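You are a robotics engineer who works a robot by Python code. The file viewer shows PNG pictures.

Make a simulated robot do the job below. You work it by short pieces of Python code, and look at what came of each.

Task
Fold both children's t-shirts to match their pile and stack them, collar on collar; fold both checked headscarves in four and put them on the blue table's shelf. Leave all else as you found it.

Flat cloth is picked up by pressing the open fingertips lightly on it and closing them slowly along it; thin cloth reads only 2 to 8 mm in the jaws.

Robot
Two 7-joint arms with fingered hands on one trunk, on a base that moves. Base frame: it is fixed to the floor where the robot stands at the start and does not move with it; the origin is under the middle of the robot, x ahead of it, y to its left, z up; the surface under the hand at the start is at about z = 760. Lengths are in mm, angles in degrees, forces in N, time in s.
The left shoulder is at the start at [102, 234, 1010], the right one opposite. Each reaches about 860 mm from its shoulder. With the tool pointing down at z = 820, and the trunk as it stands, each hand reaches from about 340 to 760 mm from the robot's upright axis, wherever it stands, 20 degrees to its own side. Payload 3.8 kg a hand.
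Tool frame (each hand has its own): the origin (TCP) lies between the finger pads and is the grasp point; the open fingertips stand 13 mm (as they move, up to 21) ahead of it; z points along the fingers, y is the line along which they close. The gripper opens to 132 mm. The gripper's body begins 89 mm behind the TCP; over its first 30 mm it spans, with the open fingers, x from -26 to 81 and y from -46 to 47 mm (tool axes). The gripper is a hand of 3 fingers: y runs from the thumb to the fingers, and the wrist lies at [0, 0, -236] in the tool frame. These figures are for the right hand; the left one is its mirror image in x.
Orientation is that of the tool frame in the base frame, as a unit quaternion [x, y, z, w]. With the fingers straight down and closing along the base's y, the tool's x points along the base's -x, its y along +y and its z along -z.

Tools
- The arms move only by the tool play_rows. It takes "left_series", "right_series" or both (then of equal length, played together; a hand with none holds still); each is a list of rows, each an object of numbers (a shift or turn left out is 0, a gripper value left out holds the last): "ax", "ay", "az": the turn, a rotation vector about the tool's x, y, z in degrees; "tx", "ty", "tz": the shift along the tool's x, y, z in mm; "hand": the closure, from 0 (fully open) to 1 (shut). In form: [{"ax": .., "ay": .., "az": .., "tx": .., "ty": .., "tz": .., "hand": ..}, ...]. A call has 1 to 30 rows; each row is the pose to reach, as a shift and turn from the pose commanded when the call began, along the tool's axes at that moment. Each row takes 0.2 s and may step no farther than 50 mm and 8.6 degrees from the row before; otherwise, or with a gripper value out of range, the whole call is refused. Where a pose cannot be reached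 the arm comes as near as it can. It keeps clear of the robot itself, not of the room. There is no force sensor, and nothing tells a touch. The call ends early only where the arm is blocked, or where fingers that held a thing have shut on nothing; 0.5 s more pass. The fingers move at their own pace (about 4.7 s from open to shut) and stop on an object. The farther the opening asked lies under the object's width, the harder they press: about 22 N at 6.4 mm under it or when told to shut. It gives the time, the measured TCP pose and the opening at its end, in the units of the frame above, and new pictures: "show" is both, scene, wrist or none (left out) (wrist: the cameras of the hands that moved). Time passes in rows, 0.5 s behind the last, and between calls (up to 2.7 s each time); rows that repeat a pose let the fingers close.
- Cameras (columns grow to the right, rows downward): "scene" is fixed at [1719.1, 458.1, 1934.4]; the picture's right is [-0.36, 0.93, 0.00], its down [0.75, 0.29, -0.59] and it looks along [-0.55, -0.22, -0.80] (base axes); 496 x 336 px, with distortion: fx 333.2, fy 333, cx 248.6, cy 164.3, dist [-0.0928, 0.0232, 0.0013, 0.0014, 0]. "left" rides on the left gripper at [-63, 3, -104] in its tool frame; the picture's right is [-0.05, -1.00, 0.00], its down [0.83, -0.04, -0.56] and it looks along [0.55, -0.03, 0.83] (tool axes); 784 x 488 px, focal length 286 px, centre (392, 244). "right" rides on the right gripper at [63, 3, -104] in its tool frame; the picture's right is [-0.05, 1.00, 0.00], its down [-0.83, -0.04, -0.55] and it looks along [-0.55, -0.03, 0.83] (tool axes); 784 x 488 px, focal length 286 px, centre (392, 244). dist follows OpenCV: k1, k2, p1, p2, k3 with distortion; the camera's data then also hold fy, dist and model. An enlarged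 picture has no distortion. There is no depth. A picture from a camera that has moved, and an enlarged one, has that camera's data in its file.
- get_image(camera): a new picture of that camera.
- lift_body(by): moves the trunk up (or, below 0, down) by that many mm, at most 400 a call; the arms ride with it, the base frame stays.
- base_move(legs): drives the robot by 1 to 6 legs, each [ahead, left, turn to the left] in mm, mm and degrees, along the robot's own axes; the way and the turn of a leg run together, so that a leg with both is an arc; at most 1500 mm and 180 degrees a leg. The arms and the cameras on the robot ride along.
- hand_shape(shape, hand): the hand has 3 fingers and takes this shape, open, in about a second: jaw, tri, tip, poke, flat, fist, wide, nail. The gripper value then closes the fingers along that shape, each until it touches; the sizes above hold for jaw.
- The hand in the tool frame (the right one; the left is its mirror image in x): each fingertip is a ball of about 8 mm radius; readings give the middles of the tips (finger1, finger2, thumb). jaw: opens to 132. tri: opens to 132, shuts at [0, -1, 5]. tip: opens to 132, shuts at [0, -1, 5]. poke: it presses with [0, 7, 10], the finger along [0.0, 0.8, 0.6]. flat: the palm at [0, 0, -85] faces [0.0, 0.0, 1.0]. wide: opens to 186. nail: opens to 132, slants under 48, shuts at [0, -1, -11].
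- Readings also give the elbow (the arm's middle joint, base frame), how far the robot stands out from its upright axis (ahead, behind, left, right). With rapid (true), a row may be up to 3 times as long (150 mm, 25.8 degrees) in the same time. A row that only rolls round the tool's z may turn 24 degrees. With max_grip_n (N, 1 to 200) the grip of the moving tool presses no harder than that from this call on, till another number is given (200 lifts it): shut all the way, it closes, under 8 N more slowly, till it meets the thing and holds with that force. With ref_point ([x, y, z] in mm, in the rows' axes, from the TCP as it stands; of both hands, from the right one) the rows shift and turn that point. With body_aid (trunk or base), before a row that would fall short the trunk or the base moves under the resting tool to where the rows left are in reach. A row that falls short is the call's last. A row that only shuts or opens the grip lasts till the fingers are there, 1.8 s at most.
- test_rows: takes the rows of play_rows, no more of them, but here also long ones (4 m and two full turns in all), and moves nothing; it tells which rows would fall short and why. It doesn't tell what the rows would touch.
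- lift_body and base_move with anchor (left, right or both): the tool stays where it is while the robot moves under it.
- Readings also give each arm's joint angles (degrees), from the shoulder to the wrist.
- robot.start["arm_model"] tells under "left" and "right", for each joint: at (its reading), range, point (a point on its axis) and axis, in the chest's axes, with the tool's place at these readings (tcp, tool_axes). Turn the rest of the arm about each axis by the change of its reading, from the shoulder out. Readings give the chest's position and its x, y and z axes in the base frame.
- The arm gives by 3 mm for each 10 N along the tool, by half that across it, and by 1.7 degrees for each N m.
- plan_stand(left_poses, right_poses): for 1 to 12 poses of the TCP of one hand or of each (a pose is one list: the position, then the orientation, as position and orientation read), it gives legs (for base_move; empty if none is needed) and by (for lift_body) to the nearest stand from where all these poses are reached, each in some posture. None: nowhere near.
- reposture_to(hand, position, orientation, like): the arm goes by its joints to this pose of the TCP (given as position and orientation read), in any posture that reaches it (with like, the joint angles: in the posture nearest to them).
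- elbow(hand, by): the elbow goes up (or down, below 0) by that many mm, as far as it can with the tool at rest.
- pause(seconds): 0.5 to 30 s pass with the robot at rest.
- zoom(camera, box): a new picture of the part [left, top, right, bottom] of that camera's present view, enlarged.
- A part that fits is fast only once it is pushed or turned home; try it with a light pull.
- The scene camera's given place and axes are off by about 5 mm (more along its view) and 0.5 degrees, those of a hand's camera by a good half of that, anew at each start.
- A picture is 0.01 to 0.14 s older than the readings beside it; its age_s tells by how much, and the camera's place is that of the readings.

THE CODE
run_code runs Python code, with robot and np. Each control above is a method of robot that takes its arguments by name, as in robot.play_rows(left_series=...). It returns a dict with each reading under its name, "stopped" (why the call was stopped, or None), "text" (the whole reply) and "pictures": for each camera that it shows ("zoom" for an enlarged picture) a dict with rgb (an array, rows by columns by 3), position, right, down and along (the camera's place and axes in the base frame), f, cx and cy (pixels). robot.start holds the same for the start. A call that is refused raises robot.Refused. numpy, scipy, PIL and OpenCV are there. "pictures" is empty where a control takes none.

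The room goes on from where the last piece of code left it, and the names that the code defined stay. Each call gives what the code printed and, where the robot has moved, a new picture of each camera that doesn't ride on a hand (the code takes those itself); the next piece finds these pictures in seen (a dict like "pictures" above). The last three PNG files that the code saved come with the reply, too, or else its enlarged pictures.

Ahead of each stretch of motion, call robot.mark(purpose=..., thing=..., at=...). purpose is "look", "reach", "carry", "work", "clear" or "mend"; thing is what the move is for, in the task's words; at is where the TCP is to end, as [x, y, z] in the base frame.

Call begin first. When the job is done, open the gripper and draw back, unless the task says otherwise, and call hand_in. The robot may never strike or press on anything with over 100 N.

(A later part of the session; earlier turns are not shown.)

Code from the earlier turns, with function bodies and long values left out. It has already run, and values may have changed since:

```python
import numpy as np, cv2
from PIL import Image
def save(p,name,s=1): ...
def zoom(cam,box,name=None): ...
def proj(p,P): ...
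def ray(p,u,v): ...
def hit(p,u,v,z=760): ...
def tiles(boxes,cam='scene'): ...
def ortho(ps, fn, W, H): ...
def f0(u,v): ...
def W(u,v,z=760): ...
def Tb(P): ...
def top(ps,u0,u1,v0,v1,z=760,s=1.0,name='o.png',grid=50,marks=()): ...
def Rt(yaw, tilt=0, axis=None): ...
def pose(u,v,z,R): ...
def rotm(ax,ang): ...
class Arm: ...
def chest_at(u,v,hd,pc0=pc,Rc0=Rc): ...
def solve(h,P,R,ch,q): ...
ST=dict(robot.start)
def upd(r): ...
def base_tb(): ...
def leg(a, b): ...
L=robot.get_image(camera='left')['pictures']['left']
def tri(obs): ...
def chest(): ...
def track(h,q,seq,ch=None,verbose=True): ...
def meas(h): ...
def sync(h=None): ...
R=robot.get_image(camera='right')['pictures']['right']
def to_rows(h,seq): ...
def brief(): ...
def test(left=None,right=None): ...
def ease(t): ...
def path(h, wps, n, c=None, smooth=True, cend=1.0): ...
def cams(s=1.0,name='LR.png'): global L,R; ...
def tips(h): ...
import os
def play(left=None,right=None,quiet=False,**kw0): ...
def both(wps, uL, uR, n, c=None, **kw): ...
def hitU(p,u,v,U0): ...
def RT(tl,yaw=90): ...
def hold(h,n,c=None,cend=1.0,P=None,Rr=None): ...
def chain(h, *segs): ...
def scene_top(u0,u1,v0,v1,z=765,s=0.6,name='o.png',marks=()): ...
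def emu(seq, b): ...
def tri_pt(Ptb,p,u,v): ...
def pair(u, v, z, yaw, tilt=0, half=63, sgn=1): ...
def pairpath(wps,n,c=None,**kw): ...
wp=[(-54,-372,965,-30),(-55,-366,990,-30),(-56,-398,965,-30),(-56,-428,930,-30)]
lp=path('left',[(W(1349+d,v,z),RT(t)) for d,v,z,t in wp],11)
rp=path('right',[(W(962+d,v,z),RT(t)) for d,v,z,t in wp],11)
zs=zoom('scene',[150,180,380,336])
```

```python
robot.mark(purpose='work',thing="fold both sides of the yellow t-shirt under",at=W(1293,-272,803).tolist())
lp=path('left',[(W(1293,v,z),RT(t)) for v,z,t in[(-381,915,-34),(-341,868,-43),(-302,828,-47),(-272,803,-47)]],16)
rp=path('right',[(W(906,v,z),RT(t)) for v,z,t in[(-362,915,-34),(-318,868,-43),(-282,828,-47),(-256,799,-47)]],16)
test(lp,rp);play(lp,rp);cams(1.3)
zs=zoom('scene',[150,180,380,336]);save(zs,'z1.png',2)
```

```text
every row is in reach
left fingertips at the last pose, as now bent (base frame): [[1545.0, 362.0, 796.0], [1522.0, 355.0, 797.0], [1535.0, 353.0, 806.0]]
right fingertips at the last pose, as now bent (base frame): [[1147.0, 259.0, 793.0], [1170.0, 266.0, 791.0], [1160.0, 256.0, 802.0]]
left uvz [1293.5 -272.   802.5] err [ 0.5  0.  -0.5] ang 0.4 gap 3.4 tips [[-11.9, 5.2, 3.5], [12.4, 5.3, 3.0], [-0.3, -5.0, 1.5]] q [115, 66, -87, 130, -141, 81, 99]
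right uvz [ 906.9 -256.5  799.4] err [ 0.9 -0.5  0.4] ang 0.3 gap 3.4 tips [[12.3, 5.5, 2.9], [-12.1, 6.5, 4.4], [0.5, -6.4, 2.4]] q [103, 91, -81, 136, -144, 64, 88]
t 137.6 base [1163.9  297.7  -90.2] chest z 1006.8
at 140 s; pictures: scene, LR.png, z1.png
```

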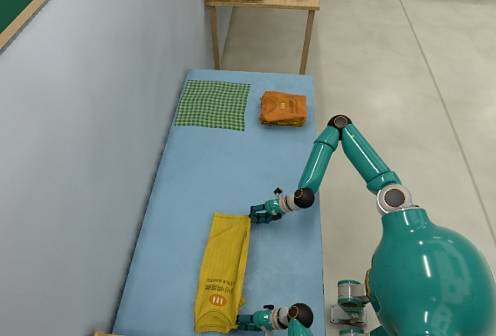

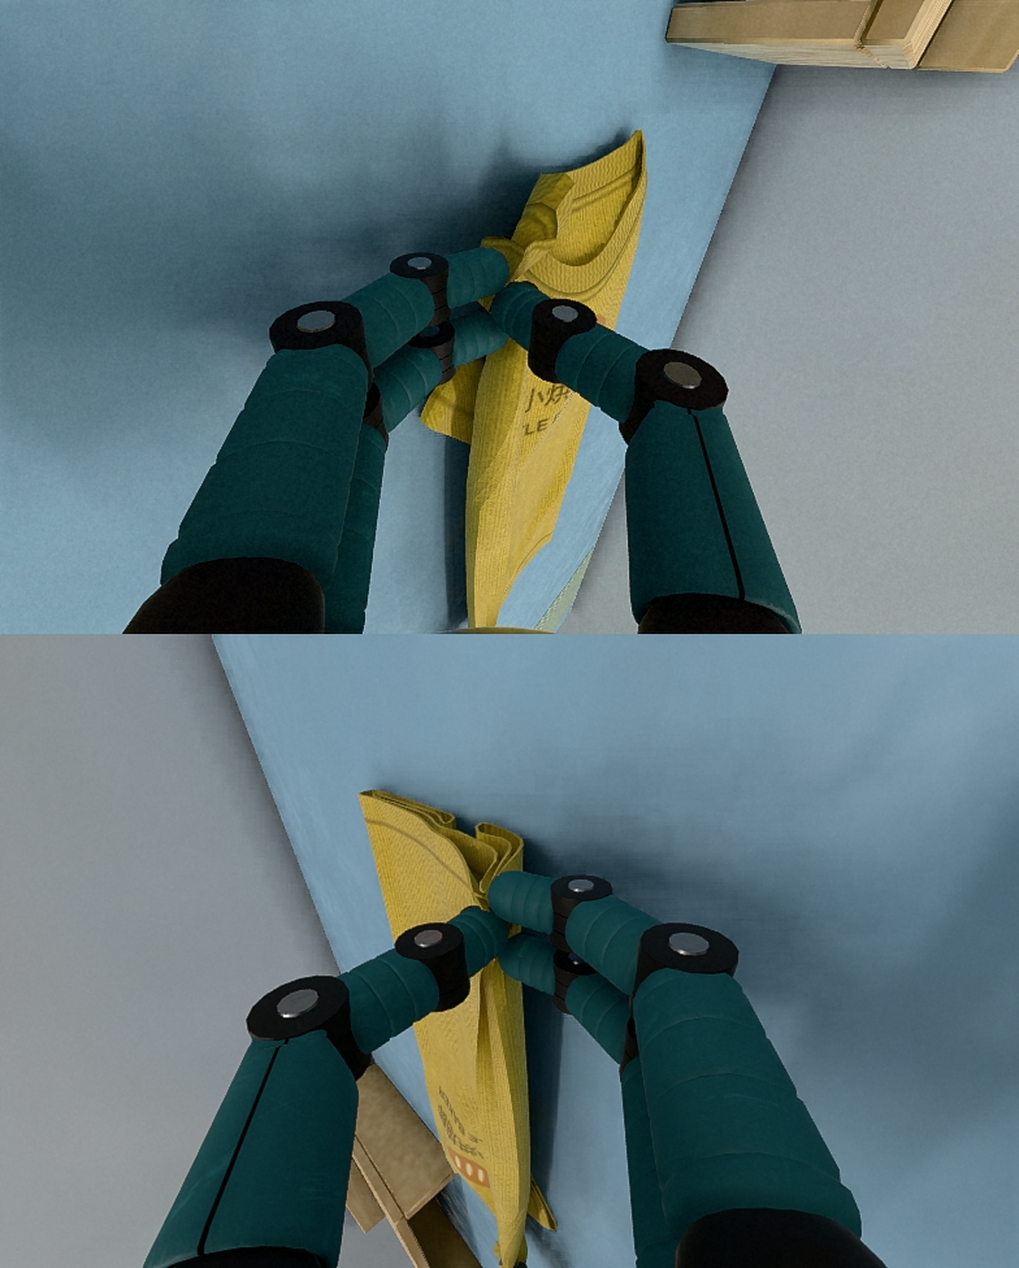

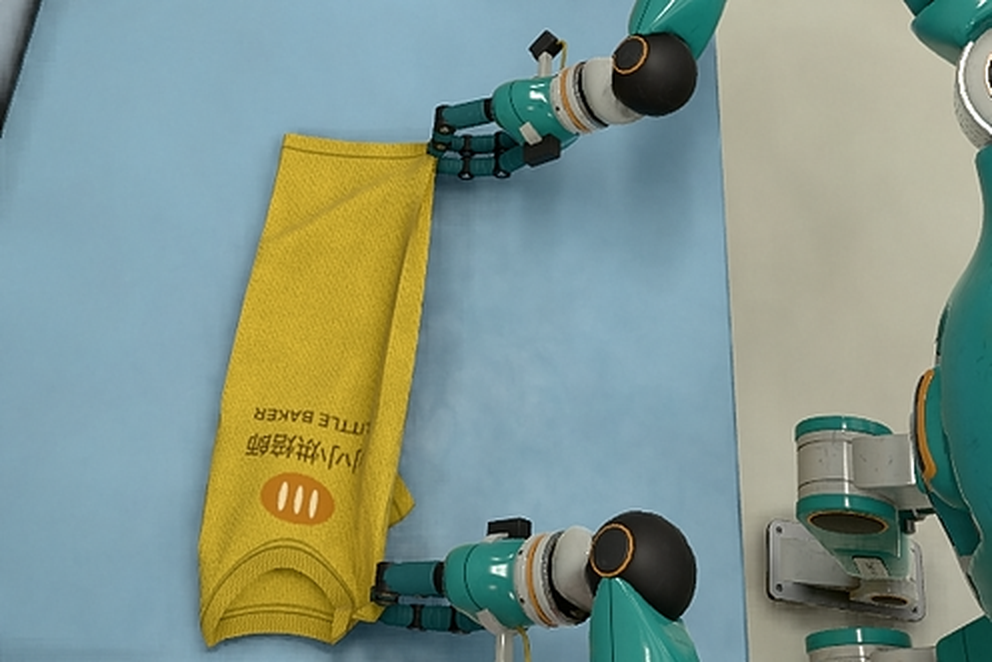

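```python
for px in[(285,135),(240,290),(200,550),(203,630),(214,647),(414,505)]: print(px,Tb(hit(zs,px[0]/2,px[1]/2,772)).round())
print('logo',Tb(hit(zs,297/2,497/2,785)).round())
```

```text
(285, 135) [ 892. -414.  772.]
(240, 290) [1049. -432.  772.]
(200, 550) [1265. -428.  772.]
(203, 630) [1322. -416.  772.]
(214, 647) [1333. -405.  772.]
(414, 505) [1218. -261.  772.]
logo [1222. -356.  785.]
at 140 s; pictures: none, as the robot has not moved
```

```python
robot.mark(purpose='clear',thing="yellow children's t-shirt",at=W(1230,-230,900).tolist())
lp=chain('left',([(W(1293,-263,806),RT(-45))],8,0.72),([(W(1290,-230,828),RT(-38)),(W(1260,-205,890),Rt(125,-12,(1,0))),(W(1270,-190,900),Rt(160))],14,0.55))
rp=chain('right',([(W(906,-247,803),RT(-45))],8,0.72),([(W(909,-213,825),RT(-38)),(W(970,-260,890),Rt(125,-12,(1,0))),(W(1040,-330,900),Rt(160))],14,0.55))
test(lp,rp);play(lp,rp)
robot.mark(purpose='reach',thing="yellow children's t-shirt, middle line",at=W(1108,-405,778).tolist())
b=base_tb();r=upd(robot.base_move(legs=[leg(b,(1104,252,-90))]));print(r['stopped'],{k:v for k,v in r.items() if k not in robot.start});sync();brief()
cams(1.3)
a=top([L],850,1380,-480,-200,z=777,s=0.5,name='a.png')
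b=top([R],850,1380,-480,-200,z=777,s=0.5,name='b.png')
save(np.vstack([np.array(Image.open('a.png')),np.array(Image.open('b.png'))]),'o.png');os.remove('a.png');os.remove('b.png')
```

```text
every row is in reach
left fingertips at the last pose, as now bent (base frame): [[1483.0, 441.0, 896.0], [1483.0, 417.0, 897.0], [1493.0, 429.0, 899.0]]
right fingertips at the last pose, as now bent (base frame): [[1303.0, 217.0, 897.0], [1302.0, 241.0, 896.0], [1314.0, 229.0, 898.0]]
left uvz [1270.1 -190.2  900.2] err [ 0.1 -0.2  0.2] ang 0.0 gap 58.9 tips [[-11.4, 37.0, 5.3], [12.0, 37.8, 5.0], [-0.3, -37.4, 4.2]] q [128, 62, -72, 105, -74, 97, 143]
right uvz [1040.6 -330.3  900. ] err [ 0.6 -0.3  0. ] ang 0.1 gap 59.3 tips [[12.4, 38.1, 5.1], [-11.8, 37.9, 4.3], [0.2, -38.7, 4.2]] q [130, 48, -77, 65, -80, 99, -24]
t 145.5 base [1163.9  297.7  -90.2] chest z 1006.3
None {}
left uvz [1211.9 -235.1  900. ] err [0. 0. 0.] ang 0.0 gap 58.9 tips [[-11.4, 37.0, 5.3], [12.0, 37.8, 5.0], [-0.3, -37.4, 4.2]] q [128, 62, -72, 105, -74, 97, 143]
right uvz [ 983.1 -375.6  899.5] err [0. 0. 0.] ang 0.0 gap 59.3 tips [[12.4, 38.1, 5.1], [-11.8, 37.9, 4.3], [0.2, -38.7, 4.2]] q [130, 48, -77, 65, -80, 99, -24]
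t 147.0 base [1101.9  254.   -89.8] chest z 1006.1
at 147 s; pictures: scene, LR.png, o.png
```

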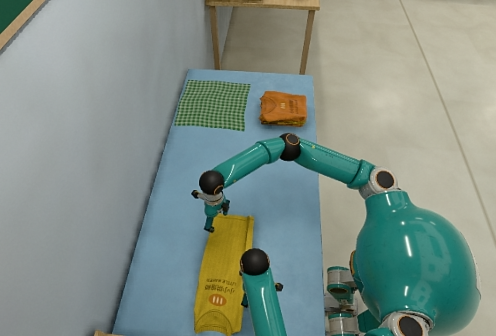

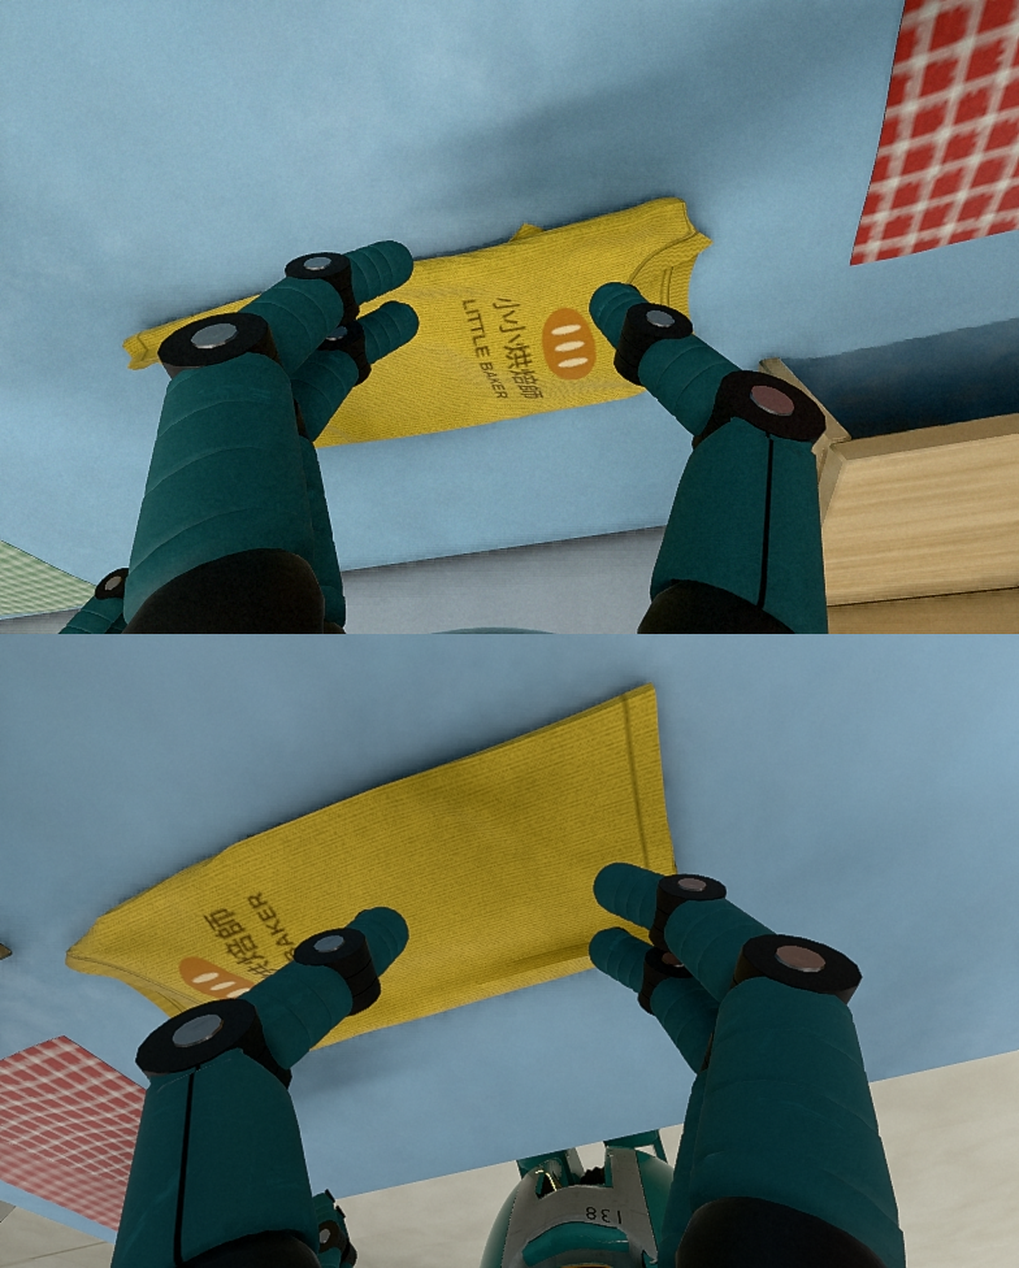

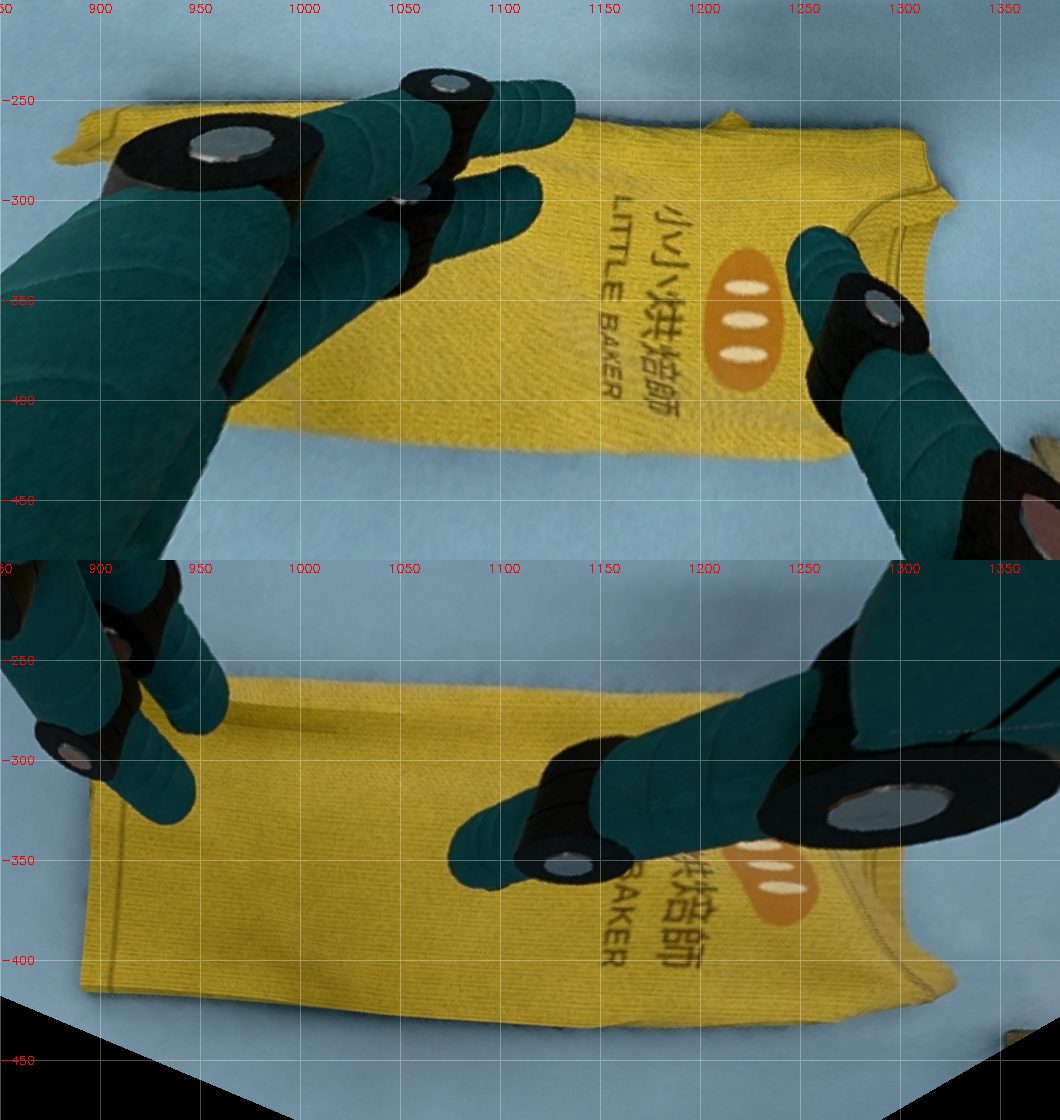

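```python
(PL,Rm),(PR,_)=pair(1108,-345,777,178.3)
up=lambda P,z:np.r_[P[:2],z]
lp=chain('left',([(W(1140,-270,865),Rt(175)),(up(PL,815),Rm)],10,0.53),([(up(PL,790),Rm),(up(PL,776.5),Rm)],5,None))
rp=chain('right',([(W(1075,-405,865),Rt(175)),(up(PR,815),Rm)],10,0.53),([(up(PR,790),Rm),(up(PR,776.5),Rm)],5,None))
t=test(lp,rp)
if 'every row' in t['text']:
    play(lp,rp);cams(1.3)
```

```text
every row is in reach
left fingertips at the last pose, as now bent (base frame): [[1322.0, 298.0, 771.0], [1328.0, 274.0, 771.0], [1398.0, 305.0, 772.0]]
right fingertips at the last pose, as now bent (base frame): [[1360.0, 152.0, 772.0], [1354.0, 175.0, 772.0], [1431.0, 184.0, 773.0]]
left uvz [1109.5 -281.6  778.4] err [-0.4  0.4  1.9] ang 0.3 gap 61.6 tips [[-11.8, 38.9, 4.8], [12.0, 37.8, 5.0], [0.2, -40.4, 4.4]] q [122, 40, -80, 87, -86, 86, 161]
right uvz [1105.9 -407.5  778. ] err [-0.2  0.5  1.5] ang 0.2 gap 60.8 tips [[12.4, 38.1, 5.1], [-11.8, 37.9, 4.3], [-0.1, -40.0, 3.9]] q [124, 20, -80, 34, -86, 89, -48]
t 150.4 base [1101.6  253.8  -89.8] chest z 1006.2
at 150 s; pictures: scene, LR.png
```

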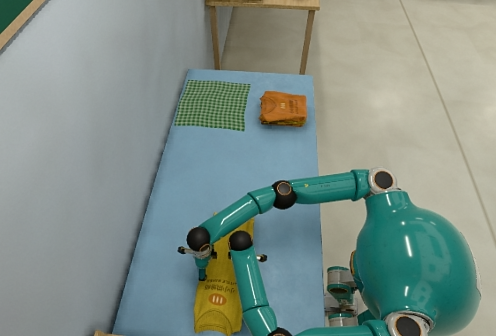

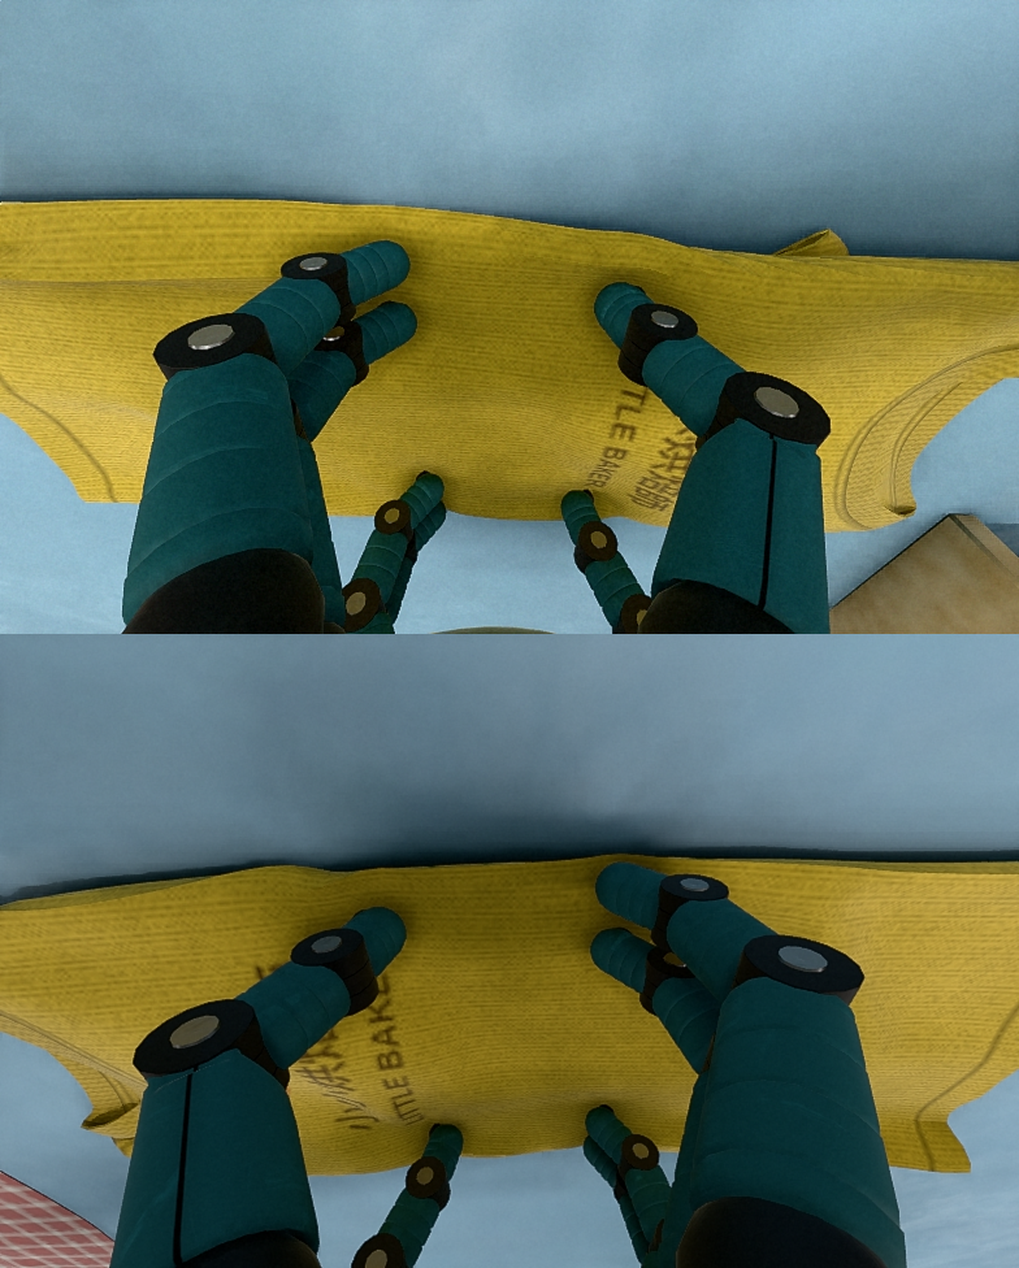

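```python
robot.mark(purpose='work',thing="fold the yellow t-shirt in half",at=W(1105,-245,985).tolist())
lp=path('left',[(up(PL,776),Rm)],14,c=1.0,cend=0.88)
rp=path('right',[(up(PR,775.5),Rm)],14,c=1.0,cend=0.88)
play(lp,rp)
assert min(ST['left_finger_gap'],ST['right_finger_gap'])>7
lp,rp=pairpath([(1108,-343,830,178.3),(1106,-329,910,178.3),(1102,-306,985,174)],13)
test(lp,rp);play(lp,rp);cams(1.3)
save(zoom('scene',[150,180,380,336]),'z1.png',2)
lp,rp=pairpath([(1102,-310,1020,150,-5),(1102,-370,1052,118,-14),(1102,-445,1060,90,-25)],17)
test(lp,rp)
```

```text
left uvz [1109.7 -281.3  777.9] err [-0.2  0.7  1.9] ang 0.3 gap 12.9 tips [[-12.5, 12.9, 3.9], [11.8, 10.9, 4.3], [-0.5, -11.0, 1.5]] q [122, 41, -80, 87, -86, 86, 161]
right uvz [1105.8 -407.7  776.5] err [-0.3  0.3  1. ] ang 0.2 gap 10.6 tips [[11.3, 7.6, 3.3], [-11.6, 10.0, 2.5], [-0.8, -7.9, 0.2]] q [124, 20, -80, 34, -86, 89, -48]
t 155.6 base [1101.6  253.8  -89.8] chest z 1006.2
every row is in reach
left fingertips at the last pose, as now bent (base frame): [[1335.0, 341.0, 981.0], [1340.0, 318.0, 981.0], [1358.0, 334.0, 984.0]]
right fingertips at the last pose, as now bent (base frame): [[1367.0, 195.0, 982.0], [1361.0, 218.0, 982.0], [1380.0, 210.0, 984.0]]
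left uvz [1108.5 -243.3  985.2] err [-0.   0.   0.2] ang 0.2 gap 11.8 tips [[-12.5, 12.9, 3.9], [11.8, 10.9, 4.3], [0.0, -9.0, 2.2]] q [145, 45, -79, 84, -65, 99, 157]
right uvz [1095.5 -368.5  985.4] err [0.1 0.1 0.4] ang 0.3 gap 10.3 tips [[11.3, 7.6, 3.3], [-12.3, 10.2, 4.1], [-0.8, -7.9, 0.2]] q [142, 27, -75, 38, -80, 107, -40]
t 158.6 base [1101.6  253.8  -89.8] chest z 1006.0
every row is in reach
left fingertips at the last pose, as now bent (base frame): [[1470.0, 167.0, 1051.0], [1447.0, 159.0, 1052.0], [1463.0, 146.0, 1062.0]]
right fingertips at the last pose, as now bent (base frame): [[1327.0, 121.0, 1054.0], [1350.0, 129.0, 1052.0], [1343.0, 112.0, 1063.0]]
at 160 s; pictures: scene, LR.png, z1.png
```

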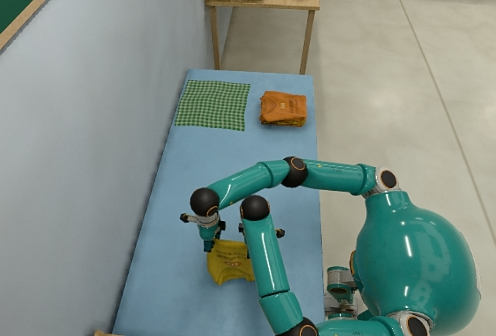

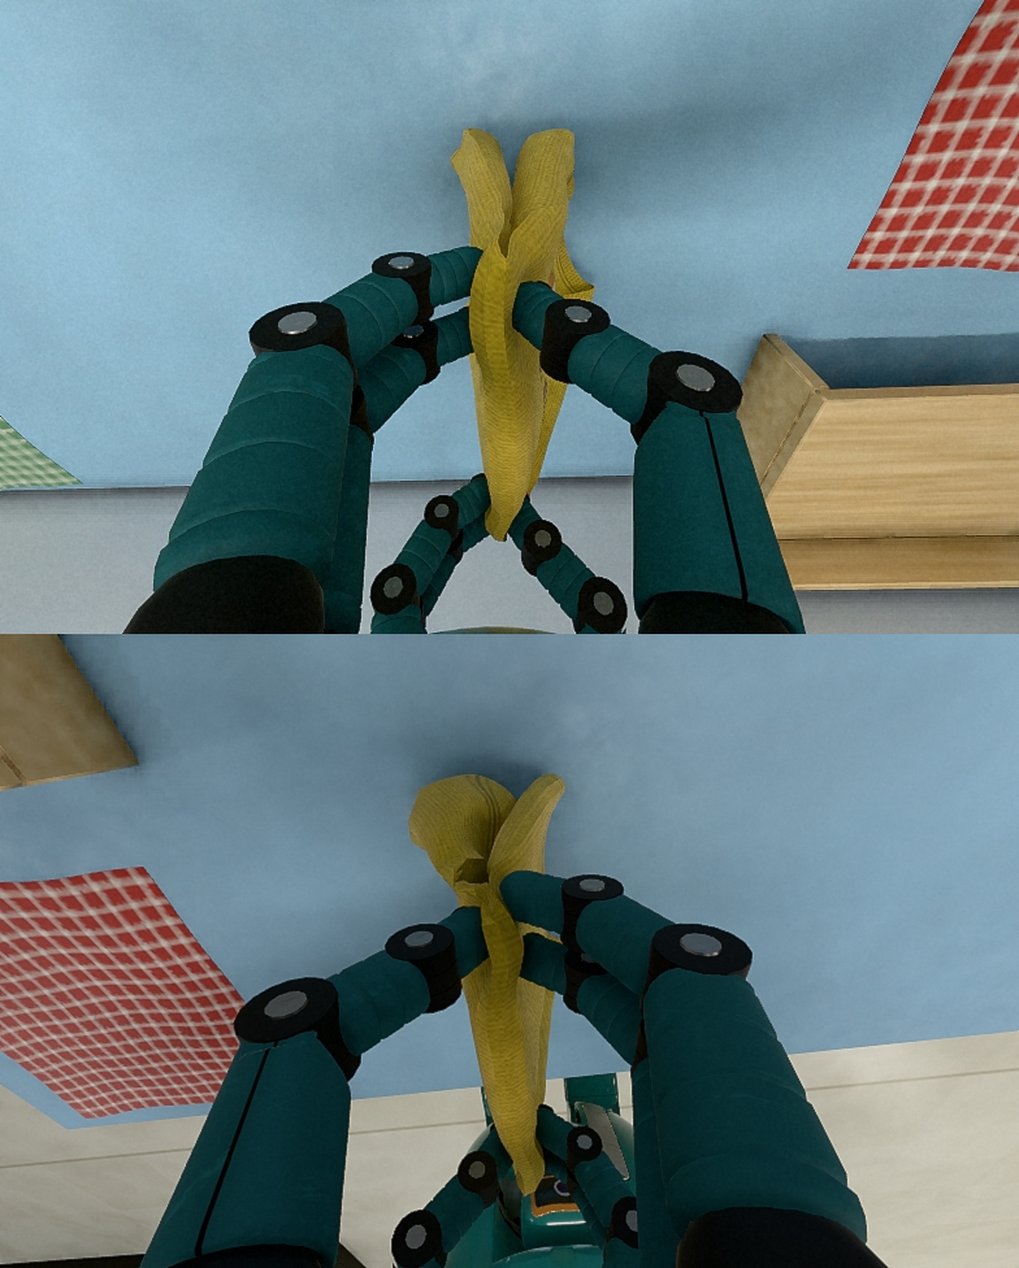

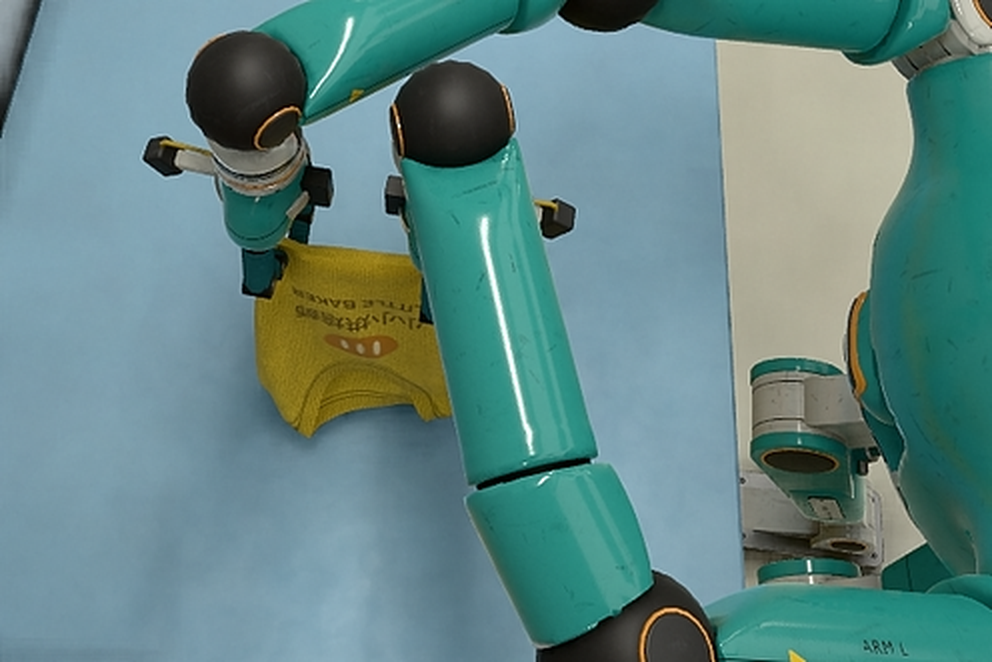

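```python
robot.mark(purpose='carry',thing="yellow children's t-shirt onto the pile",at=W(375,-66,866).tolist())
play(lp,rp,quiet=True)
b=base_tb();r=upd(robot.base_move(legs=[leg(b,(320,425,-90))]));print(r['stopped'],{k:v for k,v in r.items() if k not in robot.start});sync();brief()
cams(1.3)
zs=zoom('scene',[220,40,340,140]);save(zs,'z1.png',2)
a=top([L],180,480,-340,0,z=830,s=0.5,name='a.png')
b=top([R],180,480,-340,0,z=830,s=0.5,name='b.png')
save(np.hstack([np.array(Image.open('a.png')),np.array(Image.open('b.png'))]),'o.png');os.remove('a.png');os.remove('b.png')
```

```text
None {}
left uvz [ 388.6 -270.7 1059.3] err [0. 0. 0.] ang 0.0 gap 10.3 tips [[-13.0, 9.5, 3.5], [12.1, 10.1, 4.3], [0.2, -9.9, 1.4]] q [147, 39, -80, 50, -89, 92, 43]
right uvz [ 262.8 -270.3 1059.9] err [0. 0. 0.] ang 0.0 gap 9.1 tips [[12.7, 7.4, 3.3], [-11.4, 8.8, 4.1], [-0.8, -7.9, 0.2]] q [146, 39, -79, 50, -90, 92, 43]
t 171.5 base [322.9 430.6 -90. ] chest z 1006.3
at 172 s; pictures: scene, LR.png, z1.png, o.png
```

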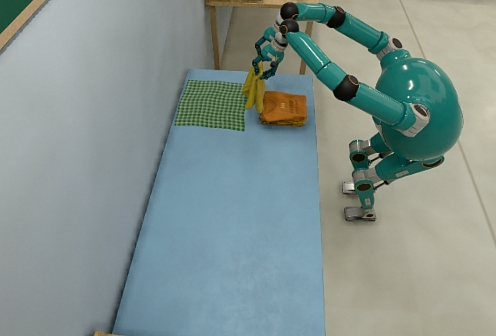

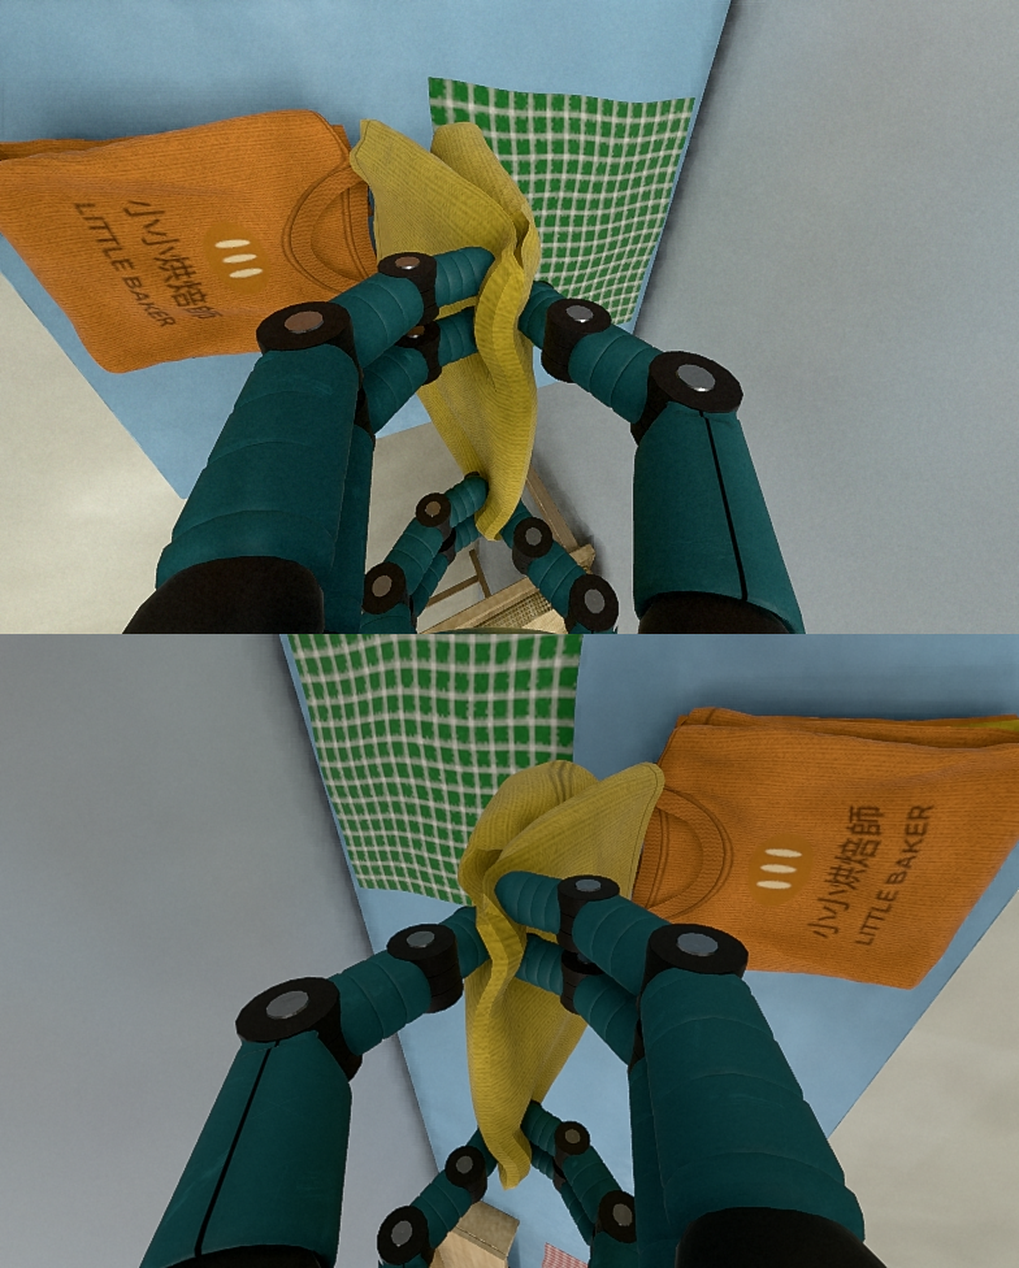

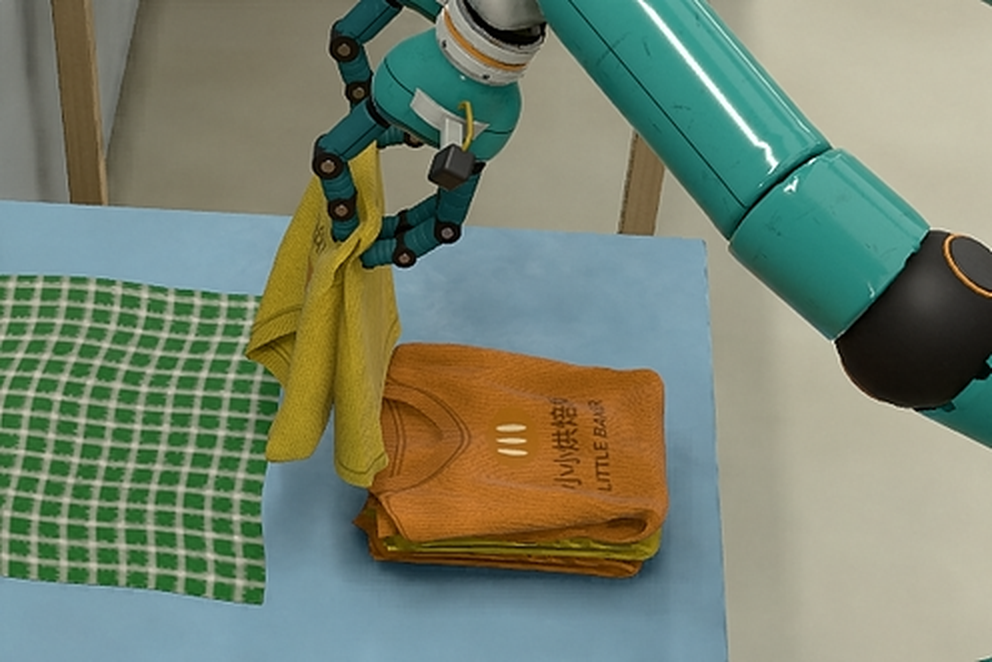

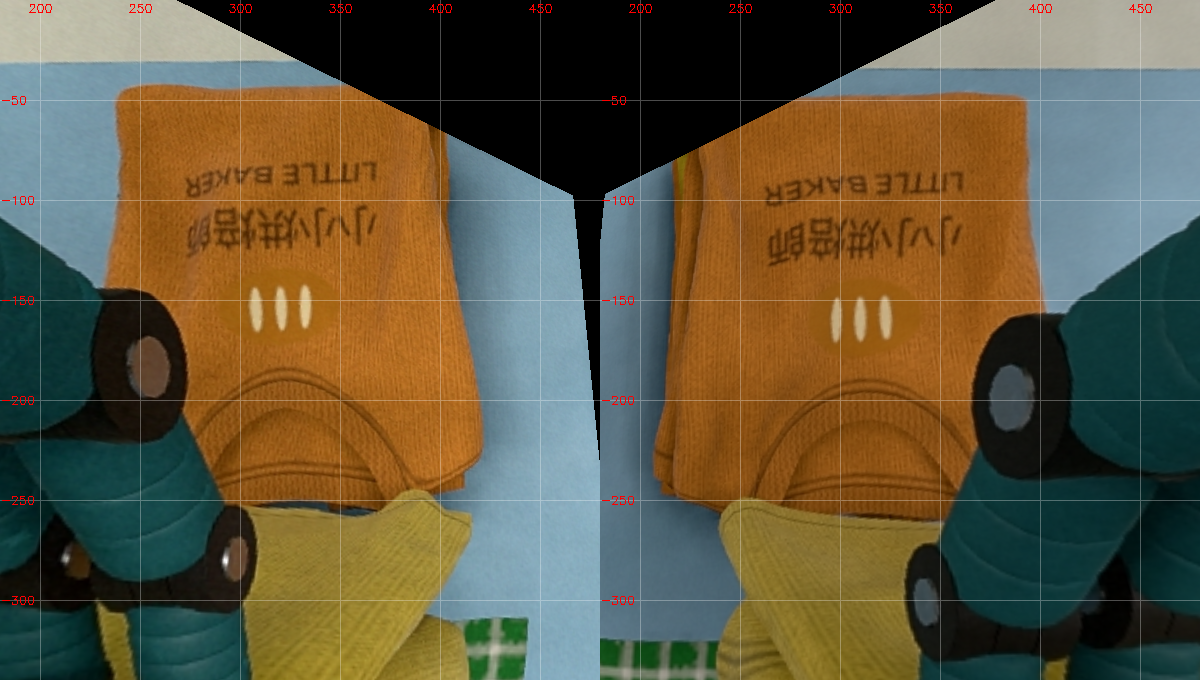

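```python
wps=[(316,-274,1040,90,-25),(313,-264,1021,90,-25),(313,-230,1010,90,-28),(313,-188,980,90,-33),(313,-145,940,90,-38)]
lp,rp=pairpath(wps,15)
test(lp,rp);play(lp,rp);cams(1.3)
save(zoom('scene',[230,55,330,135]),'z1.png',2)
```

```text
every row is in reach
left fingertips at the last pose, as now bent (base frame): [[629.0, 224.0, 931.0], [606.0, 217.0, 931.0], [621.0, 207.0, 945.0]]
right fingertips at the last pose, as now bent (base frame): [[485.0, 179.0, 933.0], [508.0, 187.0, 931.0], [500.0, 173.0, 944.0]]
left uvz [ 375.6 -144.   940.1] err [-0.4  1.   0.1] ang 0.5 gap 10.3 tips [[-13.0, 9.5, 3.5], [12.5, 10.4, 3.4], [0.2, -9.9, 1.4]] q [140, 56, -84, 113, -106, 84, 89]
right uvz [ 249.1 -144.5  940.2] err [-0.9  0.5  0.2] ang 0.3 gap 8.7 tips [[12.7, 7.4, 3.3], [-11.4, 8.8, 4.1], [-0.8, -7.9, 0.2]] q [137, 61, -82, 116, -107, 84, 87]
t 175.3 base [322.8 430.6 -90. ] chest z 1006.2
at 178 s; pictures: scene, LR.png, z1.png
```

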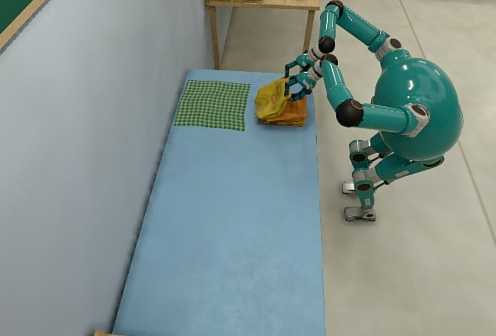

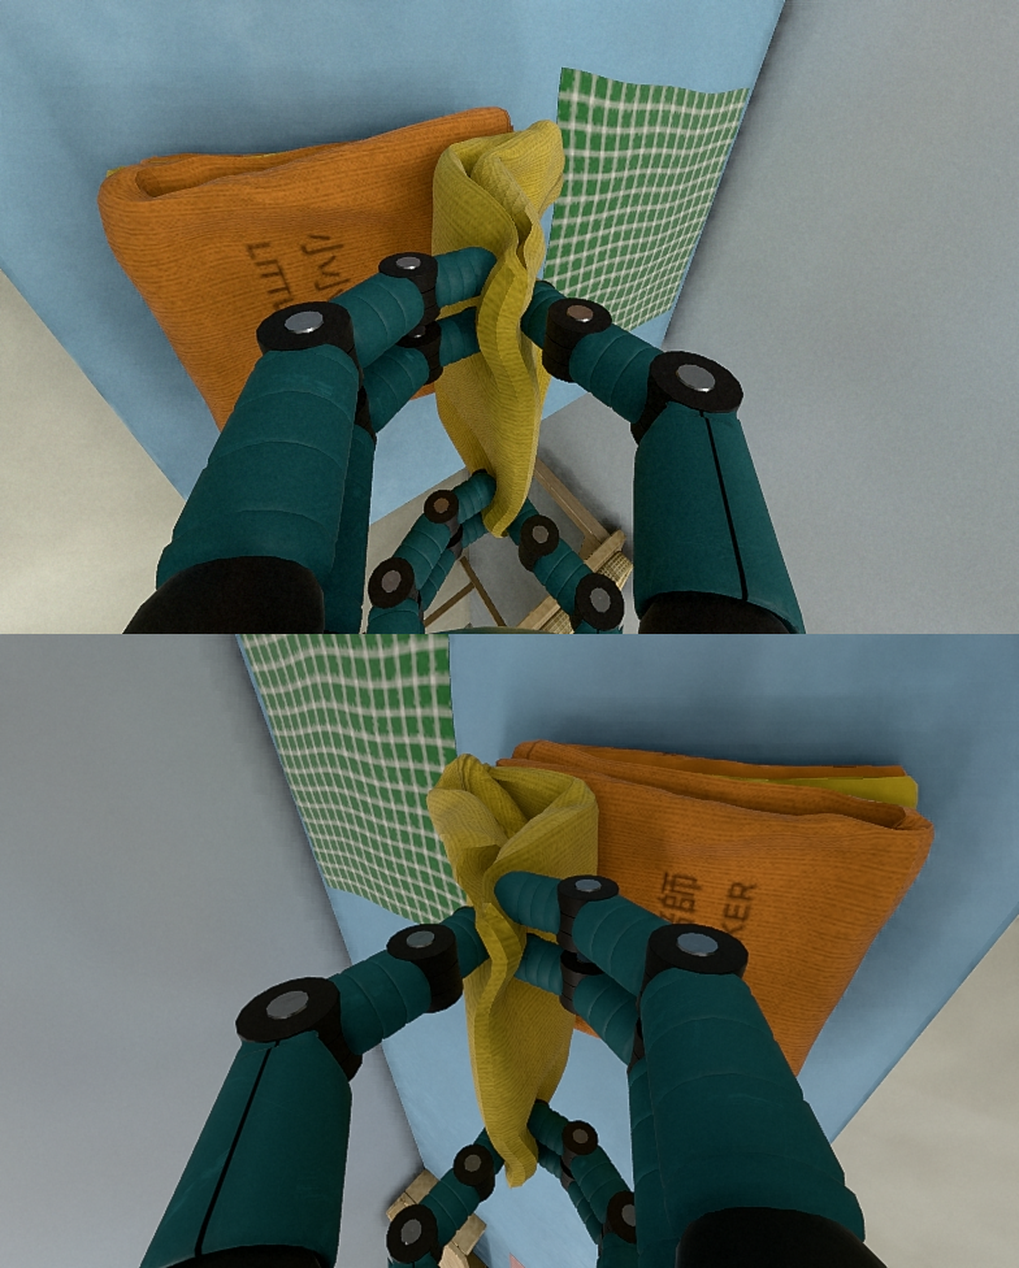

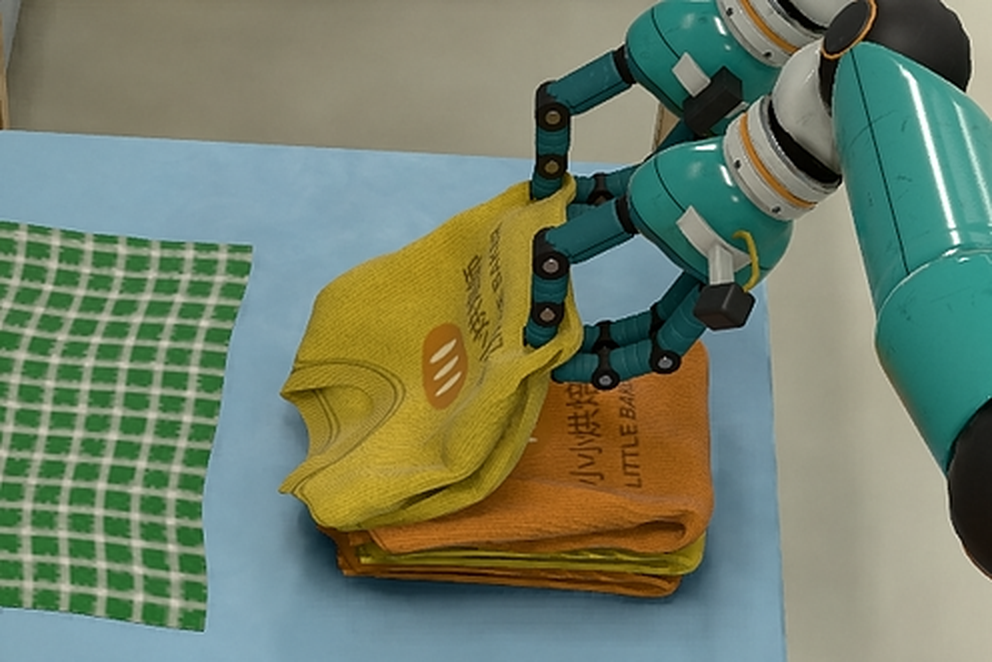

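```python
lp,rp=pairpath([(314,-104,904,90,-43),(314,-68,870,90,-46)],8)
test(lp,rp);play(lp,rp);cams(1.3)
save(zoom('scene',[230,55,330,135]),'z1.png',2)
scene_top(150,500,-350,20,z=852,s=0.45);
```

```text
every row is in reach
left fingertips at the last pose, as now bent (base frame): [[608.0, 297.0, 860.0], [585.0, 291.0, 861.0], [600.0, 282.0, 876.0]]
right fingertips at the last pose, as now bent (base frame): [[464.0, 253.0, 863.0], [487.0, 260.0, 861.0], [478.0, 247.0, 875.0]]
left uvz [376.8 -67.8 870.4] err [-0.2  0.2  0.4] ang 0.2 gap 10.3 tips [[-12.1, 9.9, 3.9], [12.7, 8.7, 2.7], [-0.9, -9.8, 3.8]] q [135, 53, -90, 135, -123, 92, 114]
right uvz [250.2 -66.9 870.3] err [-0.8  1.1  0.3] ang 0.2 gap 8.7 tips [[12.7, 7.4, 3.3], [-11.6, 7.9, 3.5], [-0.8, -7.9, 0.2]] q [132, 58, -87, 138, -125, 92, 112]
t 182.5 base [322.8 430.6 -90. ] chest z 1006.5
at 183 s; pictures: scene, LR.png, z1.png, o.png
```

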